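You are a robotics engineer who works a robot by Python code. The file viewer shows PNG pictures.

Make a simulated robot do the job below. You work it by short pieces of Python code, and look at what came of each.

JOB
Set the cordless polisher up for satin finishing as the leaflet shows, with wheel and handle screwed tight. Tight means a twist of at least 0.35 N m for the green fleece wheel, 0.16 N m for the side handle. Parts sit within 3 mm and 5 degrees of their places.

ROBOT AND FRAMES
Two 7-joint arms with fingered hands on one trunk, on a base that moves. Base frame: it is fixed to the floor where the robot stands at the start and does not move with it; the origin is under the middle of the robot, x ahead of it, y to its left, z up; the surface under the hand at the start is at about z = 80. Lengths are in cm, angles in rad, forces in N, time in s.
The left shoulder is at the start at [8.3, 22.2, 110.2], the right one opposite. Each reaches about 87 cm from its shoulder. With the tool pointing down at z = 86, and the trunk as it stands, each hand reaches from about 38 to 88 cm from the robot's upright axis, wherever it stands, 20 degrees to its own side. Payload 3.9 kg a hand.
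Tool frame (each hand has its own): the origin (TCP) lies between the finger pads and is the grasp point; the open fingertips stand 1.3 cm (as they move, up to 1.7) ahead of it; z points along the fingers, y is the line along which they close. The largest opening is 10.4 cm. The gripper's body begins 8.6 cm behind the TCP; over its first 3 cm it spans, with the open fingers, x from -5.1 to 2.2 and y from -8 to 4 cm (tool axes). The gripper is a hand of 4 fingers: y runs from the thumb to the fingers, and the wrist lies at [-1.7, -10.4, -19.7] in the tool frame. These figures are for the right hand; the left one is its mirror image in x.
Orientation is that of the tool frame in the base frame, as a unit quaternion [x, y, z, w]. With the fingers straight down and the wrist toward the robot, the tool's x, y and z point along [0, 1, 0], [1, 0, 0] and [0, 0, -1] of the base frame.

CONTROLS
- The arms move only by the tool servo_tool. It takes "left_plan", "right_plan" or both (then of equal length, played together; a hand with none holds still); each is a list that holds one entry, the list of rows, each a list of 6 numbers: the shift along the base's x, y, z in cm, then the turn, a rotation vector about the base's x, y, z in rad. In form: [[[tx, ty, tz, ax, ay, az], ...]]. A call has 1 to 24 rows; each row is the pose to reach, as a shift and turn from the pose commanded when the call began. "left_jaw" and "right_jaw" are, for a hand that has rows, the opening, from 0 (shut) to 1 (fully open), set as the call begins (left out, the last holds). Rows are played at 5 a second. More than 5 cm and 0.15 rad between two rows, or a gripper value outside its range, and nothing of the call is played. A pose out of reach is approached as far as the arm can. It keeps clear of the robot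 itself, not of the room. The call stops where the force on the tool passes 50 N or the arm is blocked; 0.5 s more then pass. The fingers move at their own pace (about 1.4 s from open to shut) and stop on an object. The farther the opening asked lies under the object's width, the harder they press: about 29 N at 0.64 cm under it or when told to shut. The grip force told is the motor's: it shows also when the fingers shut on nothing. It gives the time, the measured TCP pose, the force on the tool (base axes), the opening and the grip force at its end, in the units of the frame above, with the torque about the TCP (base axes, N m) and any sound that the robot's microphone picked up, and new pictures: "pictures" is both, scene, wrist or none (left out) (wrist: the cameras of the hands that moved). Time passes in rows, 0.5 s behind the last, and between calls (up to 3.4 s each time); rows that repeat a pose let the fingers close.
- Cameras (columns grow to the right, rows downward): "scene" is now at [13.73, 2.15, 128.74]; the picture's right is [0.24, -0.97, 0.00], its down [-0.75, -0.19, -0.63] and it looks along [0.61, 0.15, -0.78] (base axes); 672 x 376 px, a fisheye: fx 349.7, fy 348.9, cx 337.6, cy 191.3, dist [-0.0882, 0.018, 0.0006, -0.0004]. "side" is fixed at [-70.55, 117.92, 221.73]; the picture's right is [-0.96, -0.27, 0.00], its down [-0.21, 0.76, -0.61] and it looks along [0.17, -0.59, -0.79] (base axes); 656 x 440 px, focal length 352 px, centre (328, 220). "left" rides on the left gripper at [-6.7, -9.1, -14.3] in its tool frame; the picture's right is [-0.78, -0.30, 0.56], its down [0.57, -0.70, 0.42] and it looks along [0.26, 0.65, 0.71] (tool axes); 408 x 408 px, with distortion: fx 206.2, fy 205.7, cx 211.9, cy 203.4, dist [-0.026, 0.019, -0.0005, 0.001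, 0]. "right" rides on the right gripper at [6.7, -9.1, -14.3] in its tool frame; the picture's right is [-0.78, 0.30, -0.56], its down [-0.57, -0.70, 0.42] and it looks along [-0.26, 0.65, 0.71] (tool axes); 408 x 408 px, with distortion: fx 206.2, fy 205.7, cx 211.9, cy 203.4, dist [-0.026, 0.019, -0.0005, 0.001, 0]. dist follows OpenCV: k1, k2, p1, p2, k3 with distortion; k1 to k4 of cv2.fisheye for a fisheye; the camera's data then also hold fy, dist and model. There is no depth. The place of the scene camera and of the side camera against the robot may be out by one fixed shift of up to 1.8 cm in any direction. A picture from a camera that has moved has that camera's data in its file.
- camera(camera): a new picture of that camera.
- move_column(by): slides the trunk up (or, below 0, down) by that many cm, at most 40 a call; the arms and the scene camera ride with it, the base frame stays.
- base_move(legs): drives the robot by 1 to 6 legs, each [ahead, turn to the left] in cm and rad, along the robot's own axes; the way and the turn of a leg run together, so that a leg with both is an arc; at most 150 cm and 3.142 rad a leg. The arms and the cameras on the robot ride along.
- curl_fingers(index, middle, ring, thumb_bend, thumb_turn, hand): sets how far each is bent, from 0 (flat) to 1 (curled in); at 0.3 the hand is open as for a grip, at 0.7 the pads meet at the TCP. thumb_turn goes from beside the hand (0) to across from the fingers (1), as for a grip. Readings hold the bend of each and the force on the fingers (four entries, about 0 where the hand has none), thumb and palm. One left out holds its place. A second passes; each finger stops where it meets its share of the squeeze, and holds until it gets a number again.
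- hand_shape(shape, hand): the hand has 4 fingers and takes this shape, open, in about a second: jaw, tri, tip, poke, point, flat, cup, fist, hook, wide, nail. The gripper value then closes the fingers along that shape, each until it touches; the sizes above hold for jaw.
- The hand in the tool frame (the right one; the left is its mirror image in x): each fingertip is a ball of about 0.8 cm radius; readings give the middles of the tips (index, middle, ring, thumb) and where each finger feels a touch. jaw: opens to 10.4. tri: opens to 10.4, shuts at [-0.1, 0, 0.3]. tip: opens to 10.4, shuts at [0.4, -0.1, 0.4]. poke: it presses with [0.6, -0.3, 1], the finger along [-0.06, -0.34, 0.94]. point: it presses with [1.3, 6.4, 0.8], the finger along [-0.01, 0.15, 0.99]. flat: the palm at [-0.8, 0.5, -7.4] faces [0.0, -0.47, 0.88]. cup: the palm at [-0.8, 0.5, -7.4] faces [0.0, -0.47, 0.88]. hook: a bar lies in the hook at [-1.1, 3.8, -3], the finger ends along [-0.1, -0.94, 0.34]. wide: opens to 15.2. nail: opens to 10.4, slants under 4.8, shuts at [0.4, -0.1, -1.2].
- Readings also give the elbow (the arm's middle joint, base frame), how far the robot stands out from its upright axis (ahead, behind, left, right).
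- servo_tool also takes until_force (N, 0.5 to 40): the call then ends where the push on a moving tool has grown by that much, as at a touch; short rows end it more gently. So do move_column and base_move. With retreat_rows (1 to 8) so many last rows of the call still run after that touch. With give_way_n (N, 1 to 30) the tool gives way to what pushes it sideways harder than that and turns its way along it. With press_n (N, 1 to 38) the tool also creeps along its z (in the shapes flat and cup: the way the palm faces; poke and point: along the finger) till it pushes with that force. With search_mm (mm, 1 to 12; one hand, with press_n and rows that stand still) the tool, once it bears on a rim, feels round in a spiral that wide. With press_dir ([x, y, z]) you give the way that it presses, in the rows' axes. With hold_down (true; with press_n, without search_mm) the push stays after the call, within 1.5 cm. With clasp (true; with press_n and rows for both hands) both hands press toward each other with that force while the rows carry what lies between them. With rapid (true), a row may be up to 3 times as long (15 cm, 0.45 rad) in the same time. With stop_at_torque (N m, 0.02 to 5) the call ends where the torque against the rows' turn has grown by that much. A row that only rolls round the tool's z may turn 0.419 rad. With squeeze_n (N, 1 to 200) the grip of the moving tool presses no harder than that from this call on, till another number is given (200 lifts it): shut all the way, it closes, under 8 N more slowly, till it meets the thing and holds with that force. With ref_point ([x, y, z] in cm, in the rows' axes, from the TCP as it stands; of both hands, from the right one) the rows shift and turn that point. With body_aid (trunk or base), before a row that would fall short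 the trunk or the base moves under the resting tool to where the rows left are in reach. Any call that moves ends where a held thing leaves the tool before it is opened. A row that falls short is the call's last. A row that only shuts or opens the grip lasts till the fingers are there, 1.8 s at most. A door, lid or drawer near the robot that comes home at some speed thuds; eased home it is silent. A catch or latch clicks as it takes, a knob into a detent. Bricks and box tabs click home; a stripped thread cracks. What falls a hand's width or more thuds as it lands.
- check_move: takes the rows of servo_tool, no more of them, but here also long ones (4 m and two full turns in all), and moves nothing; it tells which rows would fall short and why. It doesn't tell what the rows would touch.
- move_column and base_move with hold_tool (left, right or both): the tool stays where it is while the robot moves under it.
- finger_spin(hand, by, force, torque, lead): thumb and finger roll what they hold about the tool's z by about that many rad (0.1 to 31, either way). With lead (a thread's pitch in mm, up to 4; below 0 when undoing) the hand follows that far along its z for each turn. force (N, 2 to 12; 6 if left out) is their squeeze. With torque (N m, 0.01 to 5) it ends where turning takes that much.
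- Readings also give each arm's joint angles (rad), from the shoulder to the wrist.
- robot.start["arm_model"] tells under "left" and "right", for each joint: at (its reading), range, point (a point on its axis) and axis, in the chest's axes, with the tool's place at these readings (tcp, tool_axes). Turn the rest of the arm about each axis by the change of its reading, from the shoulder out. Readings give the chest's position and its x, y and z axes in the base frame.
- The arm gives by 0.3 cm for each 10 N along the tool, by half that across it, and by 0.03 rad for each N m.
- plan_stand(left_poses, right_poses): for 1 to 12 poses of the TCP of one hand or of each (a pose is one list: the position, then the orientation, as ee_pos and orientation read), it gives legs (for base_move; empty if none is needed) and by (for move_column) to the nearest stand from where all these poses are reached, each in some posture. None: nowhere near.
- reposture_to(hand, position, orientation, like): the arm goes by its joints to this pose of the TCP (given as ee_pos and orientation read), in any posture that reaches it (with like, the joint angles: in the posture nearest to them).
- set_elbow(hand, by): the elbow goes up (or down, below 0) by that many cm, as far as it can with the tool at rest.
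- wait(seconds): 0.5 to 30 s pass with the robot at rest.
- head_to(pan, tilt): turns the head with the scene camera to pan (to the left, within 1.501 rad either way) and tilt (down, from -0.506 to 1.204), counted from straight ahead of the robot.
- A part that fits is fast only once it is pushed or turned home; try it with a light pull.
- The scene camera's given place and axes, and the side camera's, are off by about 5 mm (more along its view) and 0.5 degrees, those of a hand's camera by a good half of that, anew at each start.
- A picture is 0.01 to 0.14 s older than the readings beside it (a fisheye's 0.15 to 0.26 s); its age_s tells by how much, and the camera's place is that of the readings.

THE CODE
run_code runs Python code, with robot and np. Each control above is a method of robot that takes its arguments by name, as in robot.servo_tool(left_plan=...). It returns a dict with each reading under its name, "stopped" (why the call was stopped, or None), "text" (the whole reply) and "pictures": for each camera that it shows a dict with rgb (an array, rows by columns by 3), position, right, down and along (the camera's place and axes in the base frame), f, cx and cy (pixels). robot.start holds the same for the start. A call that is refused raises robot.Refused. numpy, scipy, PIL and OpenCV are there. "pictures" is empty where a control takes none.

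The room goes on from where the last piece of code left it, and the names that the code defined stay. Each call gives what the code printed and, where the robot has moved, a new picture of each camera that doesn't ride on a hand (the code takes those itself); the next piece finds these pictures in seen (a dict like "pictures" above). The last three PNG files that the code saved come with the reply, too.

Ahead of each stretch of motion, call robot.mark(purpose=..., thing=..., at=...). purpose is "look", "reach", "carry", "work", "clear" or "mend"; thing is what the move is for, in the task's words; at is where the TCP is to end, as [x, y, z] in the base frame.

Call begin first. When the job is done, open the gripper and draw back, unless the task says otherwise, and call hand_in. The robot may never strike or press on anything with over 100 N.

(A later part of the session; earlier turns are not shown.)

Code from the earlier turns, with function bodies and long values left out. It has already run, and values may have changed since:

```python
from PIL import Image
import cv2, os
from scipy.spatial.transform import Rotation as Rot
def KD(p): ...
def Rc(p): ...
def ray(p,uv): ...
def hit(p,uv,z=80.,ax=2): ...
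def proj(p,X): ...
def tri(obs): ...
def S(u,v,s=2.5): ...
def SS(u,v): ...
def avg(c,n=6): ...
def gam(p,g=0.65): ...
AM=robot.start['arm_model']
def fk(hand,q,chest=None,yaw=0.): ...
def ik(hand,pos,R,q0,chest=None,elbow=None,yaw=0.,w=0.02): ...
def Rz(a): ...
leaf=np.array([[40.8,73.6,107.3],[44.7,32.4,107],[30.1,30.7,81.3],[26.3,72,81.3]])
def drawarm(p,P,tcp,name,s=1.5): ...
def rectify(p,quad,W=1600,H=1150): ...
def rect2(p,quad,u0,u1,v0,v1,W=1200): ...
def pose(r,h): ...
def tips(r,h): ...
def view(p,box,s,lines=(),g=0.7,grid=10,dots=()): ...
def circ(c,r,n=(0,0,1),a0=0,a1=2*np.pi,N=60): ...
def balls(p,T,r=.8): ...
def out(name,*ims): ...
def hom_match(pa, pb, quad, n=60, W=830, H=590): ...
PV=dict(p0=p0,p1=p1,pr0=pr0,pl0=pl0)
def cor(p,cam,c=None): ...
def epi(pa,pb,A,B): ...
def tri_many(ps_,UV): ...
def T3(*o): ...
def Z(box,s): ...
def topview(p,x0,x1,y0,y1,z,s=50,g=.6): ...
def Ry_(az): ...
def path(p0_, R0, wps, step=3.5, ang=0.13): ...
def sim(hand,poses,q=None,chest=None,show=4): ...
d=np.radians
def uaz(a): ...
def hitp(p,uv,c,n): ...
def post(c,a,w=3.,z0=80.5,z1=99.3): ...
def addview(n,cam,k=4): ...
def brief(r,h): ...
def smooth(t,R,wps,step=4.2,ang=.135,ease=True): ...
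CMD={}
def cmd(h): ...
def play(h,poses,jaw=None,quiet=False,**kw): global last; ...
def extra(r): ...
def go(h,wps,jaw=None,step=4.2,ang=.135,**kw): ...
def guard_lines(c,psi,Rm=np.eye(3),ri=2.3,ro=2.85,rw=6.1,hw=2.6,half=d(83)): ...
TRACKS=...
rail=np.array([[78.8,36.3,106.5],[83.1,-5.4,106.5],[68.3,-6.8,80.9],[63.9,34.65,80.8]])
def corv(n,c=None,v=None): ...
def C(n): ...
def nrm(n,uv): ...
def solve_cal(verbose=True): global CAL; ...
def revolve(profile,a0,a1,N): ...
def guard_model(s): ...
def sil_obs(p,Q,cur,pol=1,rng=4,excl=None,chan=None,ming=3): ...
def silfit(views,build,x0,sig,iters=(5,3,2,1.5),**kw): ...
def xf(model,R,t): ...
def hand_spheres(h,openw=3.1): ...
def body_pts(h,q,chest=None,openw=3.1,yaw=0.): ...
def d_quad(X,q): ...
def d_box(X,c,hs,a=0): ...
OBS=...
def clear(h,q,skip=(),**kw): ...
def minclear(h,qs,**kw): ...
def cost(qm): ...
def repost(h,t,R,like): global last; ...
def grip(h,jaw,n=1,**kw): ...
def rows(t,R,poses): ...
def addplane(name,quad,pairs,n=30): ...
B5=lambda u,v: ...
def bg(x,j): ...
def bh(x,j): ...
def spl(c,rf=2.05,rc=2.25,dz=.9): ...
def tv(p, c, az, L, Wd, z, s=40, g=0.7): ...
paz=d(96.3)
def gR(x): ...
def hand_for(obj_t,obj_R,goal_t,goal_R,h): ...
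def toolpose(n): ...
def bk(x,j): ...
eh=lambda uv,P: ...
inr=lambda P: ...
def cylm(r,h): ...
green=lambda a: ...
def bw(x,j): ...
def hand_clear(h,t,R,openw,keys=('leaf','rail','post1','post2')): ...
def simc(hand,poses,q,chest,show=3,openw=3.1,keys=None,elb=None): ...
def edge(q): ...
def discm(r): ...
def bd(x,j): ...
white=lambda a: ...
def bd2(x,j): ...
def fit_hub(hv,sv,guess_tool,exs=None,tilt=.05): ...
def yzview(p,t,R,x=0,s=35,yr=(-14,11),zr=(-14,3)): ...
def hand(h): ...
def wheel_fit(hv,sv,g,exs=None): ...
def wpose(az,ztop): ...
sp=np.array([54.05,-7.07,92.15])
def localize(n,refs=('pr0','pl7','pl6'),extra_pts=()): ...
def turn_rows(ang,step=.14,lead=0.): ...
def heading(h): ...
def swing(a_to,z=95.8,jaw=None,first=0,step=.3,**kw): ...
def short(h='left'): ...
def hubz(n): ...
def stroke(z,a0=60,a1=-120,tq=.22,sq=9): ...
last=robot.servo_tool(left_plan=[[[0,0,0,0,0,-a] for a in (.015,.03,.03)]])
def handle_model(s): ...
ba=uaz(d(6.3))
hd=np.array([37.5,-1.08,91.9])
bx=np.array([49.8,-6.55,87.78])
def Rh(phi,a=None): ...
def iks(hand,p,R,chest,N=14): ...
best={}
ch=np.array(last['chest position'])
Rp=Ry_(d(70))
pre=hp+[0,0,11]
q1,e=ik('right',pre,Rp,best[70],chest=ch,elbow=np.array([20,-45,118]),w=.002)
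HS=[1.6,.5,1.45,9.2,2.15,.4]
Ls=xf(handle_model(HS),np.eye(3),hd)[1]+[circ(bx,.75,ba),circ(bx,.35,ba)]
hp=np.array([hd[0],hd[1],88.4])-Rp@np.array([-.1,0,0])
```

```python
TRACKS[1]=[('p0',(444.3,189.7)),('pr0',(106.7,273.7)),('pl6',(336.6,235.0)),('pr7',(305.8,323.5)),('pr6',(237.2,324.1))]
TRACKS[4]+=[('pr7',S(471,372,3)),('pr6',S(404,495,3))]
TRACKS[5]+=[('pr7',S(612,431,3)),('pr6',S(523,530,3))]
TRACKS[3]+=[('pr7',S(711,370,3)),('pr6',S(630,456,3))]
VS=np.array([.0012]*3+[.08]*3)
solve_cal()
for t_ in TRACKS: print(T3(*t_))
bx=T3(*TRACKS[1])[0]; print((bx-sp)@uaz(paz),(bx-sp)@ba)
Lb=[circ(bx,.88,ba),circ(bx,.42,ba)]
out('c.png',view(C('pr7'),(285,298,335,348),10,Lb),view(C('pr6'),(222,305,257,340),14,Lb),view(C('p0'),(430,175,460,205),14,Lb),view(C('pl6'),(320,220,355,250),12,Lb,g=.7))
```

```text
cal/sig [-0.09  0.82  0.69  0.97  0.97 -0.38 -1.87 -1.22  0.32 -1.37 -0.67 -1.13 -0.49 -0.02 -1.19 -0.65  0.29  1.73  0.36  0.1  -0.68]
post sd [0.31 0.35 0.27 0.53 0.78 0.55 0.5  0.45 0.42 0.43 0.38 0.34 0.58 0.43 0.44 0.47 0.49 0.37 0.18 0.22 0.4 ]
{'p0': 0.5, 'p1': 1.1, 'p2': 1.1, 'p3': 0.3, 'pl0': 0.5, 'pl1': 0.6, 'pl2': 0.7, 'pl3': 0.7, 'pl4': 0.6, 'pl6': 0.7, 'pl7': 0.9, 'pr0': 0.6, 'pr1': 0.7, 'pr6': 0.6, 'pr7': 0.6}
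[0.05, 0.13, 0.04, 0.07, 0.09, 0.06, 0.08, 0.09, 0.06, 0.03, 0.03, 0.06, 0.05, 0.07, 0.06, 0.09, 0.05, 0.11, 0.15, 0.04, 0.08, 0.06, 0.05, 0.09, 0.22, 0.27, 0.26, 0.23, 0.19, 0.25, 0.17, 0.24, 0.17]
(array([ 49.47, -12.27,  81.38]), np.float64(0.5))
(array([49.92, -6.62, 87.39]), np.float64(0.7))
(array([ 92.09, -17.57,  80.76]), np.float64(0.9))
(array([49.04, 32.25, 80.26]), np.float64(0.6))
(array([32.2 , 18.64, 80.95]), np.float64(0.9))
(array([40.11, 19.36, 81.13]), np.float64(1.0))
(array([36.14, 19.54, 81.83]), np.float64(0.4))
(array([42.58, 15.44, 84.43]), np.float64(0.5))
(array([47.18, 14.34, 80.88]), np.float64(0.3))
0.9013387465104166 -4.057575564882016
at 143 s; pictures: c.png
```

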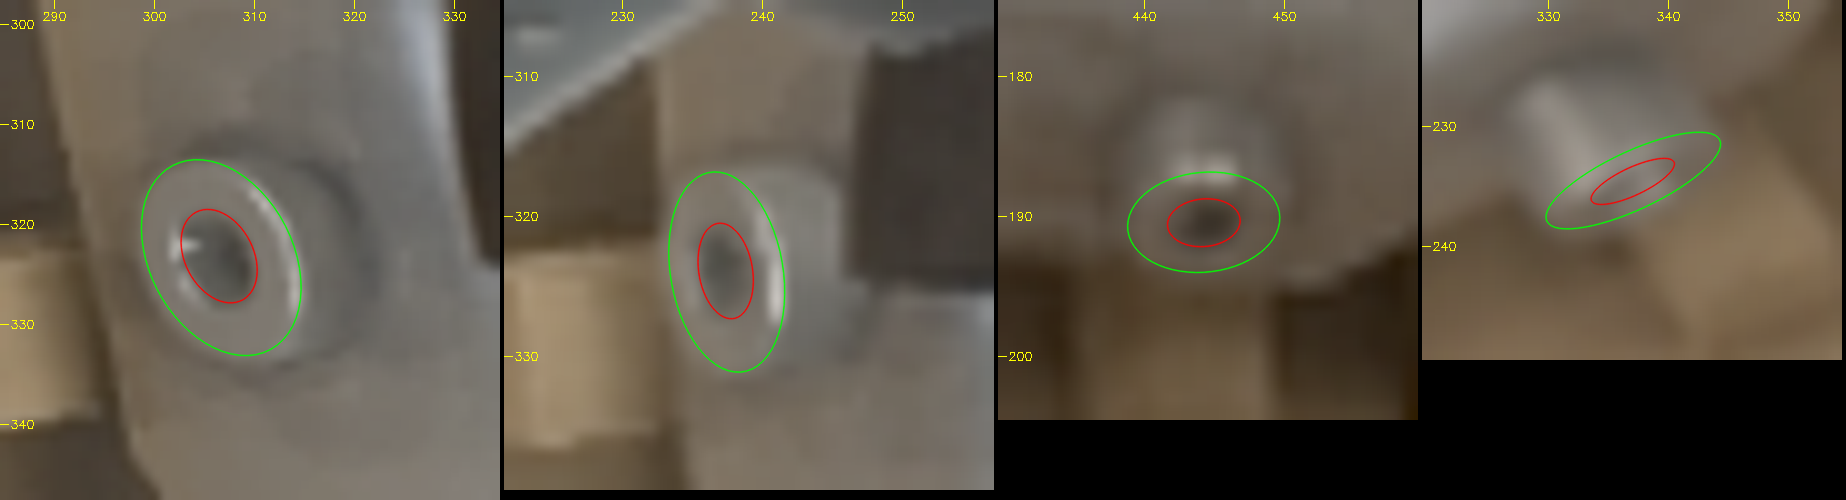

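```python
import inspect
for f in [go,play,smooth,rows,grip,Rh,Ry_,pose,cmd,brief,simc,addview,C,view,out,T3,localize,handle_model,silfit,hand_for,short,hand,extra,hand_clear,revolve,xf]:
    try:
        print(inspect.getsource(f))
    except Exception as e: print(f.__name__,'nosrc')
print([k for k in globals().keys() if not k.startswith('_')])
print(list(PV.keys()))
sc=robot.camera(camera='scene'); rc=robot.camera(camera='right')
print(type(sc), sc.keys())
```

```text
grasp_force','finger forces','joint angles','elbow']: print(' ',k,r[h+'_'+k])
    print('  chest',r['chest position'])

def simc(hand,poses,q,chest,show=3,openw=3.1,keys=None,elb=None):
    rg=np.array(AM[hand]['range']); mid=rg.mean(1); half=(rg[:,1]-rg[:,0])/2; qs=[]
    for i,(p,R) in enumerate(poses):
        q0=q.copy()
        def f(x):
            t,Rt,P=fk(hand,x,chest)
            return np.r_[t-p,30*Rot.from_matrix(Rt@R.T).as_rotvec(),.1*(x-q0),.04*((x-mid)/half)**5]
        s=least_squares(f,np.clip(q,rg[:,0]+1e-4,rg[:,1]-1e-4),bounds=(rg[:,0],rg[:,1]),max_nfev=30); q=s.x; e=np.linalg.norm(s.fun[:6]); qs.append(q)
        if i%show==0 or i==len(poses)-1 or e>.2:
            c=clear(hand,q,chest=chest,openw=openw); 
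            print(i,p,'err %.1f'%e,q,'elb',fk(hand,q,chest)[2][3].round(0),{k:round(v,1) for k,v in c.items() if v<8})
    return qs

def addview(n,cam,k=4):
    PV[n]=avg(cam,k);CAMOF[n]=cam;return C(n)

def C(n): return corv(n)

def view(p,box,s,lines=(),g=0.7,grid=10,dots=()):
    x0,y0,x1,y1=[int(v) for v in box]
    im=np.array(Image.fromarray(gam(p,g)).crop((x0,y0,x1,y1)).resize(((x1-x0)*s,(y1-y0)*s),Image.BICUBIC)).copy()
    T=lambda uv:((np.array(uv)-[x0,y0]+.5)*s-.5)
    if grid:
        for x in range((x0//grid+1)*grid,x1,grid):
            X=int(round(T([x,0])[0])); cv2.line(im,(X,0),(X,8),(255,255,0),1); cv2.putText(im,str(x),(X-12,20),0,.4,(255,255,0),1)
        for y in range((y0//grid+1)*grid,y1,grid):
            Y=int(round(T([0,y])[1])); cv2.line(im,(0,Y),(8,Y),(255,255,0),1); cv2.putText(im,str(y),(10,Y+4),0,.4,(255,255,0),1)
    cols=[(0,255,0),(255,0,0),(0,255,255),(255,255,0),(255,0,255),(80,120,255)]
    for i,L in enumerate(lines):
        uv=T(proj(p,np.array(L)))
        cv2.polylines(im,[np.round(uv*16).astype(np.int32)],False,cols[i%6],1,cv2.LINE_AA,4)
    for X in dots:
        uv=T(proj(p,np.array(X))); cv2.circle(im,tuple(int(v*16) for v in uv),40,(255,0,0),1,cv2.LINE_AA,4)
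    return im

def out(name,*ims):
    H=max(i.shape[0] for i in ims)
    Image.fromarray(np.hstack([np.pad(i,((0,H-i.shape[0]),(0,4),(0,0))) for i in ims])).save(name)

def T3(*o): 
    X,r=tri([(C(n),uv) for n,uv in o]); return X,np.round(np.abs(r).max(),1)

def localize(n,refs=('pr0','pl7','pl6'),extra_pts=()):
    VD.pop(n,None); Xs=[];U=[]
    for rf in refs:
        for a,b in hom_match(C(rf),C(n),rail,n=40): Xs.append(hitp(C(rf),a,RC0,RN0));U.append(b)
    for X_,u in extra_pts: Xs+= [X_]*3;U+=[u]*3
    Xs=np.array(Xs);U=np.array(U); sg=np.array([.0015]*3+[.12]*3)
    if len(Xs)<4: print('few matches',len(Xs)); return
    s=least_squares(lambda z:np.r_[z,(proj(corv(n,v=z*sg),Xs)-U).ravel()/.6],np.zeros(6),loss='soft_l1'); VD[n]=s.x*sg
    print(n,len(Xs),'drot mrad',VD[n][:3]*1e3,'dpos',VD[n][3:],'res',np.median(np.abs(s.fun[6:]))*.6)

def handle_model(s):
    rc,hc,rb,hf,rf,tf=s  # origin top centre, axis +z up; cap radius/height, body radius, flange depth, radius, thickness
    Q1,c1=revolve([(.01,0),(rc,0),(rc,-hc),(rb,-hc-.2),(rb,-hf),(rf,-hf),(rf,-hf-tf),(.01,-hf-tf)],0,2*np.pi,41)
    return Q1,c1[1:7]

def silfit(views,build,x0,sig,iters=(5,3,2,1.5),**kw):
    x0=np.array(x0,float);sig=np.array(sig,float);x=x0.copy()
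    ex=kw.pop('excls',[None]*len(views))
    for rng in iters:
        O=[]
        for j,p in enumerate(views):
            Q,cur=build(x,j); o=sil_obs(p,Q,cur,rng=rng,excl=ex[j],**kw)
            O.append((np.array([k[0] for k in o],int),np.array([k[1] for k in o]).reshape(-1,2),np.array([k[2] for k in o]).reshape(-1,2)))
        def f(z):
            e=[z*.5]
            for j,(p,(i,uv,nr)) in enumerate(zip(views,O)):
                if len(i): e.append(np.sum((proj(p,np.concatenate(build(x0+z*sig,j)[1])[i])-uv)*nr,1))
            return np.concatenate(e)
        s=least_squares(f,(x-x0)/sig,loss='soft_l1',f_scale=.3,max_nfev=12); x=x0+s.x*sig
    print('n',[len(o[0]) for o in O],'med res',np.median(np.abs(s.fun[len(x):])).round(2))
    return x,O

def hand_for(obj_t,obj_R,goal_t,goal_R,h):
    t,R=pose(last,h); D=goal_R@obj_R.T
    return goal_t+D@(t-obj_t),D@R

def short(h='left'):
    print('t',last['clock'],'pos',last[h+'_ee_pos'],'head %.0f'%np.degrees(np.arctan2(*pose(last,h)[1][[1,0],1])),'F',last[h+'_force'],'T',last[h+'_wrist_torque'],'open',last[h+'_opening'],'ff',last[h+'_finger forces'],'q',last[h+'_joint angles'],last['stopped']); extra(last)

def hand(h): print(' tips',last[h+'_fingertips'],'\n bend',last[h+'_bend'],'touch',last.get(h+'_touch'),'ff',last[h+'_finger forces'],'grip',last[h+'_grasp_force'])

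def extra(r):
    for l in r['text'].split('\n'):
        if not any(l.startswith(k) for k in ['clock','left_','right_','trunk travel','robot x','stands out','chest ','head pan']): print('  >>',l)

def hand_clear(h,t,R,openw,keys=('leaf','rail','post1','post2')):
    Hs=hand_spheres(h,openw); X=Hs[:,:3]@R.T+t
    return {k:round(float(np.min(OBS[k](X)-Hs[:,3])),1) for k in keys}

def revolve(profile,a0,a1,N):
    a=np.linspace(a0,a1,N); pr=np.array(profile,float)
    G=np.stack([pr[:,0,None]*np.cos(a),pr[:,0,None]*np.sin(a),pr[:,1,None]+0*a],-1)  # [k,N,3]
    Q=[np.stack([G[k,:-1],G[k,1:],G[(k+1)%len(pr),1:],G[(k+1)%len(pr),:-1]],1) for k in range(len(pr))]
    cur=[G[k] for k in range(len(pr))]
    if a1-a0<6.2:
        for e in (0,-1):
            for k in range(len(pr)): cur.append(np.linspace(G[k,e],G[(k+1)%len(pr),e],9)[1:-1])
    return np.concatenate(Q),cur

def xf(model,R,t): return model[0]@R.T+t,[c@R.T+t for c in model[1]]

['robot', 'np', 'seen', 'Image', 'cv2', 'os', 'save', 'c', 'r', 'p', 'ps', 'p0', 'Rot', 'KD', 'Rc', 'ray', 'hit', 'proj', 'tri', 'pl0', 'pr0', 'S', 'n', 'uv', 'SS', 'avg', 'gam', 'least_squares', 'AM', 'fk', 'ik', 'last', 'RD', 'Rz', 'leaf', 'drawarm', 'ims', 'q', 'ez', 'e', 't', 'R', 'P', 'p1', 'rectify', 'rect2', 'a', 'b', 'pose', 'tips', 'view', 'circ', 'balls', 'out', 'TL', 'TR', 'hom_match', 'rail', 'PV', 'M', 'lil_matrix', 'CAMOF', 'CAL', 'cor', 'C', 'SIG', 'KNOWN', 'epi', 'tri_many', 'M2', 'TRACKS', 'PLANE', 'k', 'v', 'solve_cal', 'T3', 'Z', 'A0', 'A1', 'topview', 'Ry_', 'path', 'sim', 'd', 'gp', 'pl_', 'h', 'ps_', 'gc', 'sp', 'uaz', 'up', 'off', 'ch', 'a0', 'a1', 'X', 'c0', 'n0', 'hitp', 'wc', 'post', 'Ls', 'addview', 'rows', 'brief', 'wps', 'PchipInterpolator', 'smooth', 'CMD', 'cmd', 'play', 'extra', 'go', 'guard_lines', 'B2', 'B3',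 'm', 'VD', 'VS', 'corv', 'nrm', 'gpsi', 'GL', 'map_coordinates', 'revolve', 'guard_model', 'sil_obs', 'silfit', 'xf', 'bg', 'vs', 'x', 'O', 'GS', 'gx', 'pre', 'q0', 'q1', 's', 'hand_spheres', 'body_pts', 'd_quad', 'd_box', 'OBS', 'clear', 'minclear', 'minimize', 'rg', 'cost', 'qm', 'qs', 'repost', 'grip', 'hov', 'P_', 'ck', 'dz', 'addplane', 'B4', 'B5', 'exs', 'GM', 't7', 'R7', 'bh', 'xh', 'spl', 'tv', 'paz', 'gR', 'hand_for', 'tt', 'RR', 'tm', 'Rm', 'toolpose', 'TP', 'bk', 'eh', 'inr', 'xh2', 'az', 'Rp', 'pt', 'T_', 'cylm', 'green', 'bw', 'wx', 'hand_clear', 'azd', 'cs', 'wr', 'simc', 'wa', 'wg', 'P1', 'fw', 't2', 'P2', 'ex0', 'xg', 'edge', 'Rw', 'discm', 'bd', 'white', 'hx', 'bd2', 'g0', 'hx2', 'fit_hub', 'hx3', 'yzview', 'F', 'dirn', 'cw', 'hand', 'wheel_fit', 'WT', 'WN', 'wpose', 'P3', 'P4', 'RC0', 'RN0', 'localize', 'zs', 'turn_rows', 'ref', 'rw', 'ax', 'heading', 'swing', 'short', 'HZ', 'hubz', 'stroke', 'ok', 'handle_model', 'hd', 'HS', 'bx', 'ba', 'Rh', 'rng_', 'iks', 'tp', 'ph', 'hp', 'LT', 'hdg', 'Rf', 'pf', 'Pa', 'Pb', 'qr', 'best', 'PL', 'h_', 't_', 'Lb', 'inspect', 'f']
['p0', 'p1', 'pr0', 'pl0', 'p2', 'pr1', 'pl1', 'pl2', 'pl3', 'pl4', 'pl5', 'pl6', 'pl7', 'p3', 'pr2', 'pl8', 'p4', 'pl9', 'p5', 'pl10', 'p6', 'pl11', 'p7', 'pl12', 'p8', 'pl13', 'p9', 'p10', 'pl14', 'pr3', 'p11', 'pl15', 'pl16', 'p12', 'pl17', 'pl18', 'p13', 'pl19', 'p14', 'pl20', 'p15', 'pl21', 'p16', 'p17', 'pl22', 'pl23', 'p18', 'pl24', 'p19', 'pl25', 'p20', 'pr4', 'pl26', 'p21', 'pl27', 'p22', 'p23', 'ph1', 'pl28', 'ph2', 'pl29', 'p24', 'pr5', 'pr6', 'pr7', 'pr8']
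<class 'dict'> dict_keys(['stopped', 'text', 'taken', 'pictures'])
at 143 s; pictures: none, as the robot has not moved
```

```python
print(OBS.keys(), CMD)
Image.fromarray(np.hstack([cv2.resize(gam(sc['pictures']['scene'],.7),None,fx=2,fy=2), np.pad(cv2.resize(gam(rc['pictures']['right'],.7),(752,752)),((0,0),(0,0),(0,0)))])).save('a.png')
```

```text
dict_keys(['leaf', 'rail', 'post1', 'post2', 'table', 'pol', 'wheel']) {'left': (array([ 52.,  42., 120.]), array([[ 0.77,  0.64,  0.  ],
       [ 0.64, -0.77,  0.  ],
       [ 0.  ,  0.  , -1.  ]])), 'right': (array([37.41, -1.05, 88.4 ]), array([[-0.94,  0.34,  0.  ],
       [ 0.34,  0.94,  0.  ],
       [ 0.  ,  0.  , -1.  ]]))}
at 143 s; pictures: none, as the robot has not moved
```

```python
print(os.getcwd(), os.listdir('.')[:30])
addview('p25','scene'); addview('pr9','right')
out('a.png', view(C('p25'),(200,60,620,376),2), view(C('pr9'),(0,0,408,408),2))
```

```text
/workdir/runs/start0 ['now.json', '.link', 'scene2.png', '.new', 'a.png', '.mark', 'side2.png', 'c.png', 'scene.png', '.shown', 'printed.txt', 'left.png', 'pics', 'side.png', 'b.png', 'right.png']
at 143 s; pictures: a.png
```

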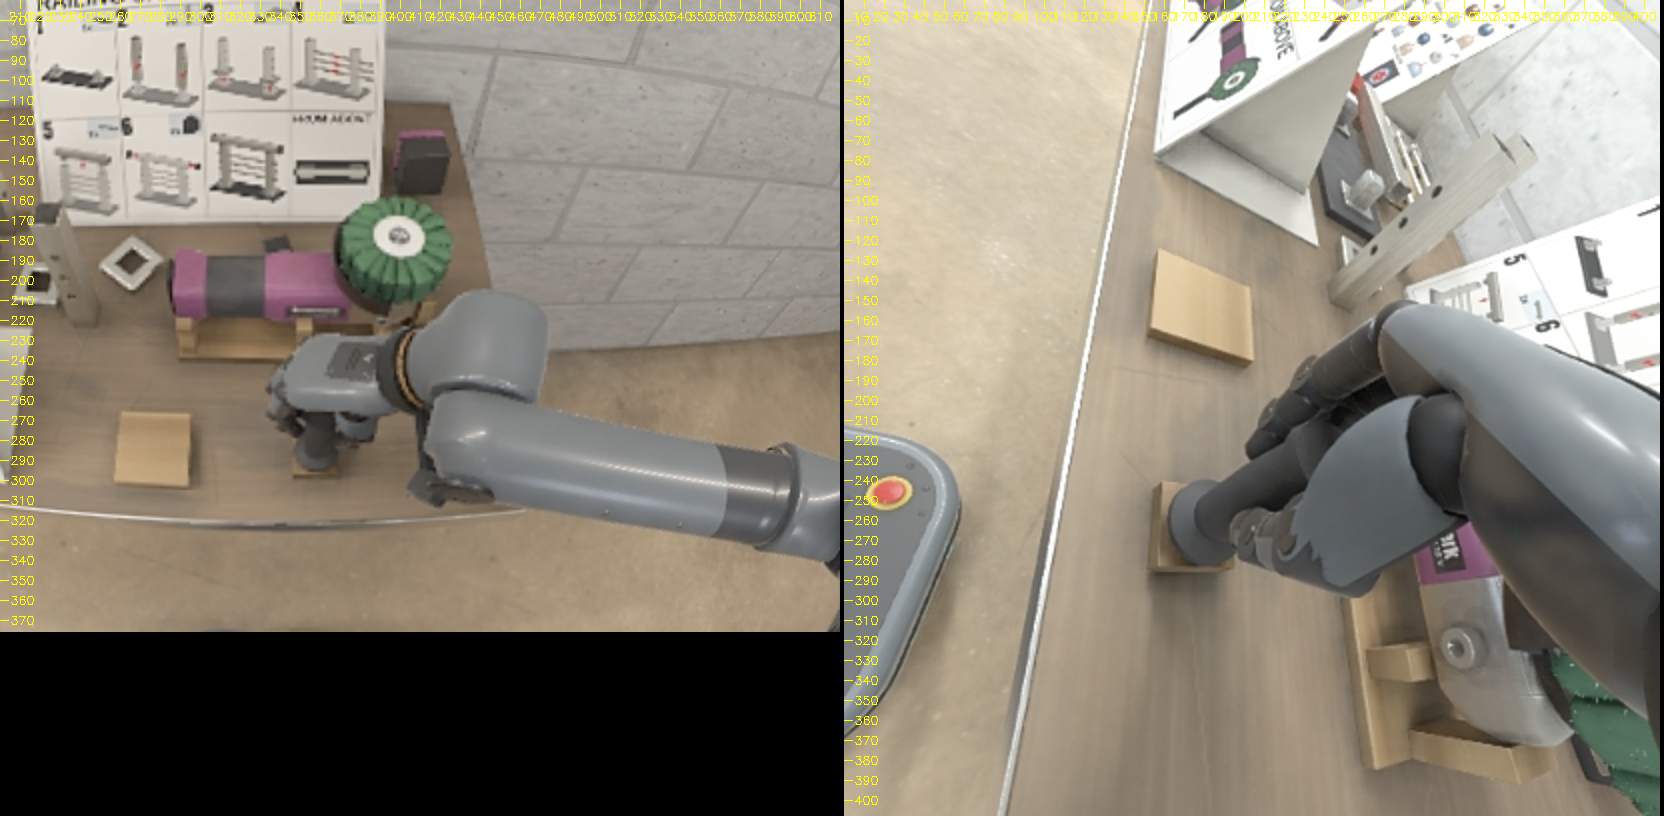

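```python
t,R=cmd('right')
from scipy.spatial.transform import Slerp
for phi in (20,45,70):
    Rf=Rh(d(phi)); pf=bx-ba*10.0
    Rm=Rot.from_rotvec(.45*Rot.from_matrix(Rf@R.T).as_rotvec()).as_matrix()@R
    Pl=[(t+[0,0,z],R) for z in (.5,1.3,2.3,3.3)]
    Pb=smooth(Pl[-1][0],R,[(np.array([37.0,-4.5,92.5]),Rm),(pf,Rf)])
    print('phi',phi,len(Pb), np.degrees(Rot.from_matrix(Rf@R.T).magnitude()))
    qs=simc('right',Pl+Pb,np.array(last['right_joint angles']),np.array(last['chest position']),show=5,openw=2.2)
    # stud tip track
    print(' tip z',[round(float((p+Rr@[-.1,0,8.0])[2]),1) for p,Rr in Pl+Pb])
    ck=robot.check_move(right_plan=[rows(t,R,(Pl+Pb)[:24])]); print(ck['text'][:600])
```

```text
phi 20 17 123.70156527372497
0 [37.41 -1.05 88.9 ] err 0.0 [ 0.45  0.91 -1.17  2.26  0.64 -0.87  0.16] elb [ 20. -43. 112.] {'table': 7.4, 'pol': 7.0, 'wheel': 5.6}
5 [37.2  -1.85 92.11] err 0.0 [ 0.52  0.94 -1.19  2.37  0.58 -1.01  0.1 ] elb [ 21. -43. 114.] {'wheel': 6.7}
10 [37.   -4.22 92.5 ] err 0.0 [ 0.61  0.92 -1.45  2.43  0.19 -1.22 -0.21] elb [ 23. -42. 114.] {'wheel': 7.8}
15 [37.86 -6.22 91.03] err 0.0 [ 0.64  0.92 -1.74  2.32 -0.3  -1.26 -0.53] elb [ 23. -42. 114.] {'table': 7.3}
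20 [39.98 -7.72 87.39] err 0.0 [ 0.66  0.91 -1.92  2.04 -0.72 -1.14 -0.72] elb [ 23. -42. 114.] {'table': 2.1, 'wheel': 7.5}
 tip z [80.9, 81.7, 82.7, 83.7, 83.9, 84.2, 84.6, 85.0, 85.4, 85.9, 86.4, 87.0, 87.5, 87.8, 88.1, 88.2, 88.2, 88.1, 87.9, 87.6, 87.4]
every row is in reach
right fingertips at the last pose, as now bent (base frame): [[40.4, -7.8, 85.4], [40.2, -6.0, 86.0], [39.6, -4.4, 87.2], [40.3, -8.3, 89.2]]
phi 45 16 109.8582018267597
0 [37.41 -1.05 88.9 ] err 0.0 [ 0.45  0.91 -1.17  2.26  0.64 -0.87  0.16] elb [ 20. -43. 112.] {'table': 7.4, 'pol': 7.0, 'wheel': 5.6}
5 [37.19 -1.91 92.13] err 0.0 [ 0.48  0.95 -1.19  2.38  0.52 -0.97  0.12] elb [ 20. -43. 113.] {'wheel': 6.7}
10 [37.   -4.41 92.5 ] err 0.0 [ 0.44  1.   -1.41  2.43 -0.05 -1.03 -0.14] elb [ 18. -44. 113.] {'wheel': 7.8}
15 [38.16 -6.5  90.52] err 0.0 [ 0.38  1.04 -1.57  2.24 -0.68 -0.88 -0.3 ] elb [ 16. -45. 114.] {'table': 7.2}
19 [39.98 -7.72 87.39] err 0.0 [ 0.38  1.03 -1.61  1.96 -1.16 -0.75 -0.21] elb [ 16. -45. 113.] {'table': 2.6, 'wheel': 7.5}
 tip z [80.9, 81.7, 82.7, 83.7, 83.9, 84.3, 84.6, 85.1, 85.5, 86.0, 86.5, 87.1, 87.5, 87.8, 87.9, 88.0, 88.0, 87.8, 87.6, 87.5]
every row is in reach
right fingertips at the last pose, as now bent (base frame): [[40.3, -7.0, 85.6], [40.1, -5.6, 86.8], [39.6, -4.6, 88.7], [40.4, -9.0, 88.7]]
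phi 70 14 98.89120868315668
0 [37.41 -1.05 88.9 ] err 0.0 [ 0.45  0.91 -1.17  2.26  0.64 -0.87  0.16] elb [ 20. -43. 112.] {'table': 7.4, 'pol': 7.0, 'wheel': 5.6}
5 [37.16 -2.04 92.18] err 0.0 [ 0.42  0.97 -1.18  2.39  0.45 -0.93  0.14] elb [ 19. -44. 113.] {'wheel': 6.7}
10 [37.04 -4.86 92.44] err 0.0 [ 0.2   1.05 -1.31  2.38 -0.39 -0.77 -0.01] elb [ 13. -46. 113.] {'wheel': 7.9}
15 [39.03 -7.15 89.03] err 0.0 [ 0.1   1.05 -1.25  1.98 -1.54 -0.51  0.49] elb [ 10. -46. 112.] {'table': 6.1, 'wheel': 7.9}
17 [39.98 -7.72 87.39] err 0.0 [ 0.2   1.03 -1.33  1.83 -1.81 -0.6   0.67] elb [ 13. -46. 112.] {'table': 3.7, 'wheel': 7.7}
 tip z [80.9, 81.7, 82.7, 83.7, 83.9, 84.3, 84.8, 85.2, 85.8, 86.4, 87.0, 87.4, 87.7, 87.9, 87.9, 87.8, 87.6, 87.5]
every row is in reach
right fingertips at the last pose, as now bent (base frame): [[40.2, -6.3, 86.0], [40.1, -5.5, 87.8], [39.7, -5.5, 89.9], [40.5, -9.5, 88.0]]
at 143 s; pictures: scene, side
```

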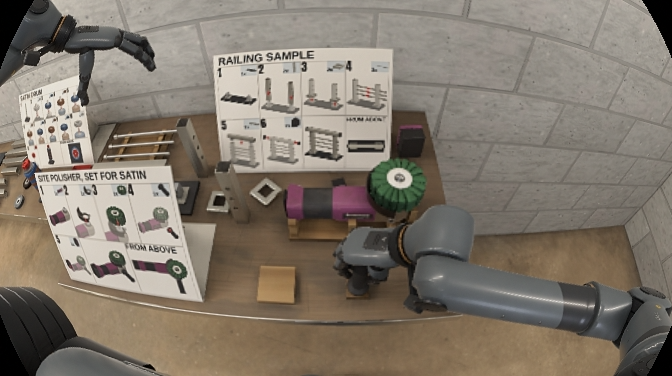

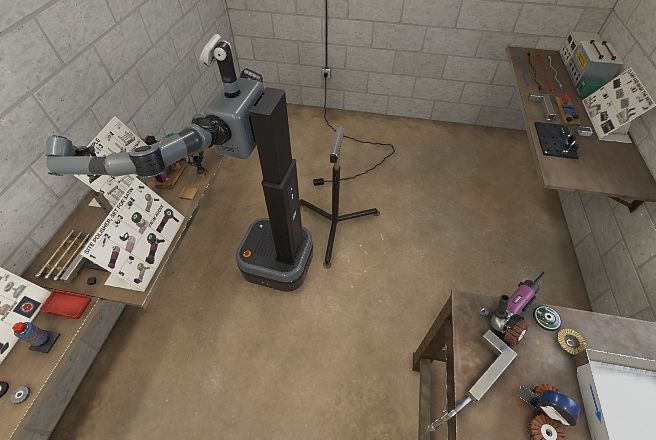

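```python
robot.mark(purpose='carry',thing='side handle',at=[float(v) for v in (bx-ba*9)])
t,R=cmd('right')
play('right',[(t+[0,0,z],R) for z in (.5,1.3,2.3,3.3)],quiet=True); short('right'); hand('right')
addview('p26','scene'); addview('pr10','right')
out('a.png', view(C('p26'),(320,240,400,320),9), view(C('pr10'),(140,190,260,310),6))
```

```text
t 144.1 pos [37.5, -1.18, 91.76] head 70 F [-0.3, 0.6, -0.7] T [-0.01, -0.01, -0.01] open 1.85 ff [16.1, 10.8, 0.0, 0.0, 27.1, 0.0] q [0.487, 0.958, -1.15, 2.332, 0.679, -0.904, 0.195] None
  >> right joints allow a turn about the tool's z of: [2.094, -3.84]
 tips [[0.81, 1.78, 0.45], [-1.21, 1.86, 0.39], [-3.1, 1.27, -0.03], [-0.09, -1.84, 0.24]] 
 bend [0.62, 0.61, 0.66, 0.62, 1.0] touch [[0.55, 1.42, 0.47], [-1.04, 1.55, 0.37], None, [-0.11, -1.36, 0.31]] ff [16.1, 10.8, 0.0, 0.0, 27.1, 0.0] grip 29.2
at 144 s; pictures: scene, side, a.png
```

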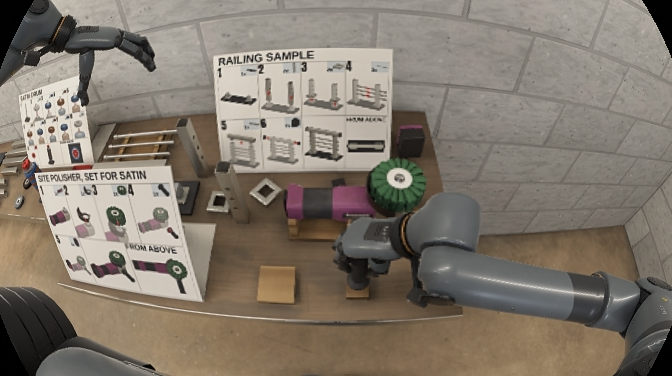

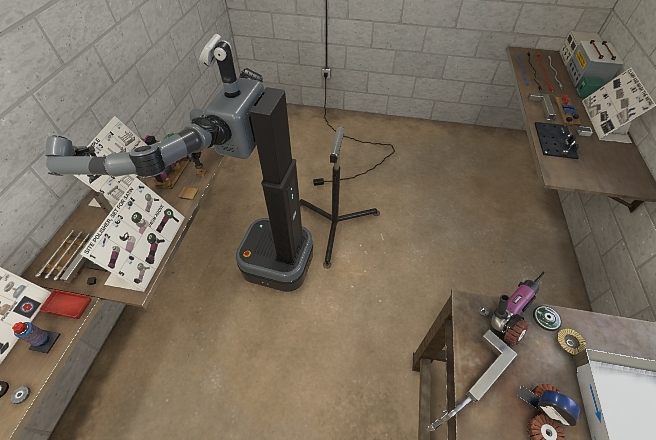

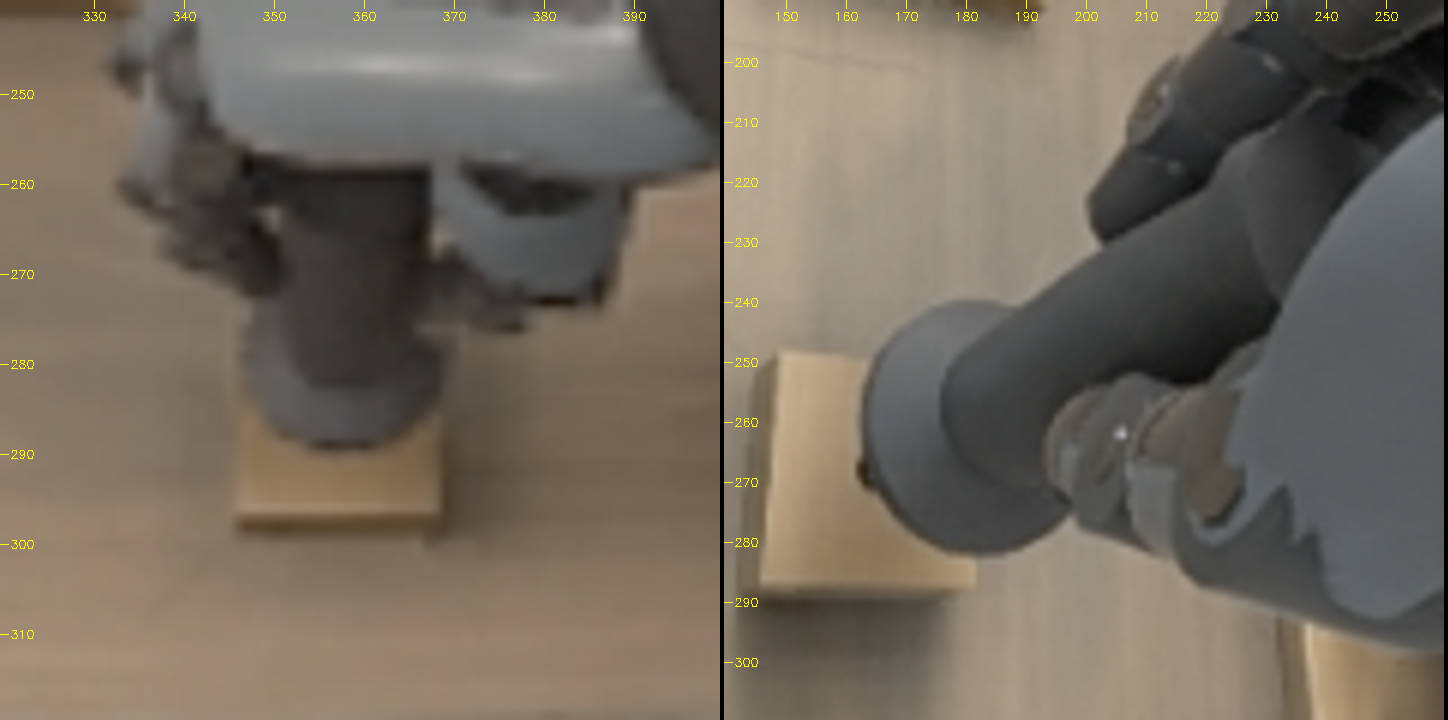

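```python
t,R=cmd('right')
def d_tab(X):  # table as a slab with its front edge
    dx=np.maximum(29.6-X[:,0],0); dz=np.maximum(X[:,2]-80.3,0)+np.maximum(76.5-X[:,2],0); dy=np.maximum(-17.5-X[:,1],0)
    r=np.sqrt(dx**2+dz**2+dy**2); return np.where(r>0,r,X[:,2]-80.3)
def d_blk(X):
    return np.linalg.norm(np.maximum(np.abs(X-[37.5,-1,81])-[2.3,2.3,.7],0),axis=1)
for dist in (8,6.3):
  for phi in range(-40,181,20):
    Hs=hand_spheres('right',2.0); X=Hs[:,:3]@Rh(d(phi)).T+bx-ba*dist
    a=d_tab(X)-Hs[:,3]; b=d_blk(X)-Hs[:,3]
    print(dist,phi,'tab %.1f (%d) blk %.1f (%d)'%(a.min(),a.argmin(),b.min(),b.argmin()),'wheel %.1f'%(OBS['wheel'](X)-Hs[:,3]).min())
print(AM['right']['range'])
for phi0 in (-20,0,20):
    Rf=Rh(d(phi0)); pf=bx-ba*10.0
    Rm=Rot.from_rotvec(.45*Rot.from_matrix(Rf@R.T).as_rotvec()).as_matrix()@R
    Pb=smooth(t,R,[(np.array([37.0,-4.5,92.5]),Rm),(pf,Rf)])
    print('phi',phi0,len(Pb))
    qs=simc('right',Pb,np.array(last['right_joint angles']),np.array(last['chest position']),show=50,openw=2.0)
    qs=simc('right',[(bx-ba*7.3,Rh(d(p_))) for p_ in range(phi0,161,10)],qs[-1],np.array(last['chest position']),show=3,openw=2.0)
```

```text
8 -40 tab 1.0 (13) blk 2.6 (21) wheel 5.9
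8 -20 tab 1.3 (13) blk 1.9 (11) wheel 5.7
8 0 tab 2.2 (21) blk 1.3 (13) wheel 5.6
8 20 tab 2.1 (3) blk 2.2 (13) wheel 5.6
8 40 tab 2.5 (3) blk 2.7 (3) wheel 5.6
8 60 tab 3.2 (3) blk 2.5 (3) wheel 5.8
8 80 tab 1.1 (26) blk 3.1 (3) wheel 5.6
8 100 tab -0.7 (26) blk 4.3 (3) wheel 5.4
8 120 tab -0.3 (26) blk 5.4 (4) wheel 5.3
8 140 tab 0.2 (24) blk 5.7 (21) wheel 5.1
8 160 tab -0.6 (23) blk 5.0 (17) wheel 5.1
8 180 tab -1.2 (23) blk 3.7 (19) wheel 5.2
6.3 -40 tab 1.0 (13) blk 2.1 (21) wheel 4.3
6.3 -20 tab 1.3 (13) blk 1.8 (12) wheel 4.1
6.3 0 tab 2.2 (21) blk 1.2 (13) wheel 4.0
6.3 20 tab 2.1 (3) blk 2.2 (13) wheel 4.0
6.3 40 tab 2.5 (3) blk 2.6 (3) wheel 4.1
6.3 60 tab 3.2 (3) blk 2.4 (3) wheel 4.2
6.3 80 tab 0.7 (26) blk 3.1 (3) wheel 3.9
6.3 100 tab -3.7 (26) blk 4.3 (3) wheel 3.7
6.3 120 tab -2.0 (26) blk 5.1 (21) wheel 3.6
6.3 140 tab -1.2 (24) blk 5.3 (21) wheel 3.4
6.3 160 tab -1.9 (24) blk 4.9 (17) wheel 3.4
6.3 180 tab -1.8 (23) blk 3.4 (19) wheel 3.6
[[-1.15192, 2.96706], [-0.40143, 2.56563], [-2.56563, 2.56563], [0.03491, 2.51327], [-2.86234, 2.86234], [-2.00713, 2.00713], [-3.00197, 3.00197]]
phi -20 21
0 [37.34 -1.28 91.84] err 0.0 [ 0.53  0.94 -1.17  2.33  0.68 -0.95  0.16] elb [ 22. -43. 114.] {'pol': 7.6, 'wheel': 6.5}
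20 [39.98 -7.72 87.39] err 0.0 [ 1.12  0.47 -2.32  2.01 -0.03 -1.74 -0.94] elb [ 34. -29. 117.] {'table': 1.3, 'wheel': 7.7}
0 [42.66 -7.42 87.39] err 0.0 [ 1.13  0.5  -2.28  1.98 -0.03 -1.67 -0.99] elb [ 34. -30. 118.] {'table': 1.3, 'pol': 6.7, 'wheel': 5.1}
3 [42.66 -7.42 87.39] err 0.0 [ 1.04  0.74 -2.22  2.02 -0.43 -1.33 -0.65] elb [ 31. -36. 118.] {'table': 2.1, 'pol': 6.7, 'wheel': 4.9}
6 [42.66 -7.42 87.39] err 0.0 [ 0.92  0.92 -2.12  1.95 -0.9  -1.02 -0.08] elb [ 28. -41. 118.] {'table': 2.5, 'pol': 6.7, 'wheel': 5.0}
9 [42.66 -7.42 87.39] err 0.0 [ 0.85  0.95 -2.05  1.78 -1.4  -1.    0.69] elb [ 26. -42. 118.] {'table': 3.7, 'pol': 6.7, 'wheel': 5.0}
12 [42.66 -7.42 87.39] err 0.0 [ 0.76  0.86 -1.99  1.57 -1.67 -1.26  1.3 ] elb [ 25. -41. 115.] {'table': 2.3, 'pol': 6.7, 'wheel': 4.7}
15 [42.66 -7.42 87.39] err 0.0 [ 0.61  0.73 -1.88  1.34 -1.76 -1.54  1.79] elb [ 23. -38. 110.] {'table': 2.3, 'pol': 6.7, 'wheel': 4.5}
18 [42.66 -7.42 87.39] err 0.0 [ 0.45  0.57 -1.71  1.12 -1.76 -1.76  2.26] elb [ 20. -35. 106.] {'table': 0.9, 'pol': 6.7, 'wheel': 4.4}
phi 0 19
0 [37.33 -1.3  91.85] err 0.0 [ 0.52  0.95 -1.17  2.34  0.67 -0.95  0.17] elb [ 21. -43. 114.] {'pol': 7.7, 'wheel': 6.5}
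18 [39.98 -7.72 87.39] err 0.0 [ 0.88  0.73 -2.12  2.04 -0.42 -1.47 -0.91] elb [ 29. -37. 115.] {'table': 2.2, 'wheel': 7.6}
0 [42.66 -7.42 87.39] err 0.0 [ 0.9   0.74 -2.08  2.01 -0.39 -1.41 -0.94] elb [ 29. -37. 115.] {'table': 2.2, 'pol': 6.7, 'wheel': 5.0}
3 [42.66 -7.42 87.39] err 0.0 [ 0.8   0.93 -1.99  1.98 -0.78 -1.03 -0.42] elb [ 26. -42. 116.] {'table': 2.2, 'pol': 6.7, 'wheel': 5.0}
6 [42.66 -7.42 87.39] err 0.0 [ 0.75  0.99 -1.92  1.84 -1.31 -0.88  0.4 ] elb [ 24. -43. 117.] {'table': 3.2, 'pol': 6.7, 'wheel': 5.2}
9 [42.66 -7.42 87.39] err 0.0 [ 0.72  0.93 -1.92  1.65 -1.67 -1.1   1.12] elb [ 24. -42. 115.] {'table': 2.3, 'pol': 6.7, 'wheel': 4.8}
12 [42.66 -7.42 87.39] err 0.0 [ 0.61  0.79 -1.85  1.42 -1.8  -1.41  1.64] elb [ 23. -40. 111.] {'table': 2.3, 'pol': 6.7, 'wheel': 4.6}
15 [42.66 -7.42 87.39] err 0.0 [ 0.47  0.63 -1.72  1.19 -1.81 -1.67  2.11] elb [ 21. -36. 107.] {'table': 1.3, 'pol': 6.7, 'wheel': 4.4}
16 [42.66 -7.42 87.39] err 0.0 [ 0.42  0.57 -1.67  1.12 -1.8  -1.74  2.27] elb [ 19. -35. 106.] {'table': 0.9, 'pol': 6.7, 'wheel': 4.4}
phi 20 17
0 [37.32 -1.34 91.87] err 0.0 [ 0.51  0.95 -1.17  2.34  0.65 -0.94  0.17] elb [ 21. -43. 114.] {'pol': 7.7, 'wheel': 6.5}
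16 [39.98 -7.72 87.39] err 0.0 [ 0.68  0.91 -1.93  2.04 -0.71 -1.15 -0.71] elb [ 23. -42. 114.] {'table': 2.1, 'wheel': 7.5}
0 [42.66 -7.42 87.39] err 0.0 [ 0.7   0.9  -1.89  2.01 -0.66 -1.1  -0.72] elb [ 24. -42. 114.] {'table': 2.1, 'pol': 6.7, 'wheel': 4.9}
3 [42.66 -7.42 87.39] err 0.0 [ 0.63  1.01 -1.8   1.9  -1.17 -0.81  0.06] elb [ 22. -44. 116.] {'table': 2.8, 'pol': 6.7, 'wheel': 5.1}
6 [42.66 -7.42 87.39] err 0.0 [ 0.66  0.98 -1.82  1.72 -1.64 -0.94  0.92] elb [ 23. -43. 115.] {'table': 2.7, 'pol': 6.7, 'wheel': 4.9}
9 [42.66 -7.42 87.39] err 0.0 [ 0.6   0.86 -1.8   1.5  -1.83 -1.26  1.49] elb [ 22. -41. 112.] {'table': 2.3, 'pol': 6.7, 'wheel': 4.7}
12 [42.66 -7.42 87.39] err 0.0 [ 0.49  0.69 -1.71  1.26 -1.86 -1.56  1.96] elb [ 21. -38. 108.] {'table': 1.8, 'pol': 6.7, 'wheel': 4.4}
14 [42.66 -7.42 87.39] err 0.0 [ 0.4   0.58 -1.62  1.12 -1.84 -1.71  2.28] elb [ 19. -35. 105.] {'table': 0.9, 'pol': 6.7, 'wheel': 4.4}
at 144 s; pictures: none, as the robot has not moved
```

```python
t,R=cmd('right')
Rf=Rh(d(-10)); pf=bx-ba*9.8
Rm=Rot.from_rotvec(.55*Rot.from_matrix(Rf@R.T).as_rotvec()).as_matrix()@R
Pb=smooth(t,R,[(np.array([37.2,-5.2,92.0]),Rm),(pf,Rf)],ang=.125)
Hs=hand_spheres('right',2.0)
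for p_,R_ in Pb[::2]+Pb[-1:]:
    X=Hs[:,:3]@R_.T+p_; tip=p_+R_@[-.1,0,8.1]
    print(p_,'tab %.1f blk %.1f'%((d_tab(X)-Hs[:,3]).min(),(d_blk(X)-Hs[:,3]).min()),'tip',tip)
ck=robot.check_move(right_plan=[rows(t,R,Pb)]); print(len(Pb),ck['text'][:300])
if 'every row is in reach' in ck['text'] and len(Pb)<=24:
    play('right',Pb,quiet=True); short('right'); hand('right'); print(last['right_elbow'])
    addview('p27','scene'); addview('pr11','right'); addview('pl30','left')
    out('a.png', view(C('p27'),(340,180,460,300),6), view(C('pr11'),(0,0,408,408),2))
    out('b.png', view(C('pl30'),(0,0,408,408),2))
```

```text
[37.38 -1.28 91.74] tab 10.1 blk 8.7 tip [37.71 -1.65 83.66]
[37.29 -2.12 91.86] tab 9.9 blk 8.5 tip [38.59 -3.6  84.01]
[37.24 -2.92 91.94] tab 9.6 blk 8.2 tip [39.64 -5.28 84.57]
[37.21 -3.67 91.98] tab 9.4 blk 8.0 tip [40.77 -6.64 85.33]
[37.2  -4.39 92.  ] tab 9.1 blk 7.7 tip [41.91 -7.63 86.26]
[37.2  -5.06 92.  ] tab 8.9 blk 7.5 tip [42.98 -8.24 87.3 ]
[37.33 -5.68 91.8 ] tab 8.2 blk 6.9 tip [44.03 -8.48 88.21]
[37.81 -6.28 91.05] tab 7.0 blk 6.1 tip [45.23 -8.37 88.57]
[38.56 -6.83 89.89] tab 5.6 blk 4.6 tip [46.45 -7.96 88.44]
[39.47 -7.35 88.48] tab 3.5 blk 2.4 tip [47.55 -7.3  87.93]
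[40.18 -7.69 87.39] tab 1.7 blk 1.7 tip [48.22 -6.71 87.38]
[40.18 -7.69 87.39] tab 1.7 blk 1.7 tip [48.22 -6.71 87.38]
21 every row is in reach
right fingertips at the last pose, as now bent (base frame): [[40.7, -8.7, 85.8], [40.5, -6.9, 85.3], [39.9, -4.9, 85.6], [40.3, -7.3, 89.1]]
t 148.9 pos [40.16, -7.6, 87.33] head -85 F [0.5, -0.6, -0.5] T [0.0, 0.0, 0.03] open 1.86 ff [17.1, 11.5, 0.1, 0.1, 26.0, 0.0] q [1.082, 0.567, -2.295, 2.042, -0.178, -1.628, -0.862] None
  >> right joints allow a turn about the tool's z of: [3.84, -0.698]
 tips [[0.81, 1.78, 0.45], [-1.1, 1.91, 0.34], [-3.1, 1.27, -0.03], [0.1, -1.8, 0.25]] 
 bend [0.62, 0.62, 0.66, 0.62, 1.0] touch [[0.63, 1.39, 0.4], [-0.96, 1.43, 0.21], None, [0.03, -1.28, 0.3]] ff [17.1, 11.5, 0.1, 0.1, 26.0, 0.0] grip 29.0
[32.75, -31.57, 117.07]
at 149 s; pictures: scene, side, a.png, b.png
```

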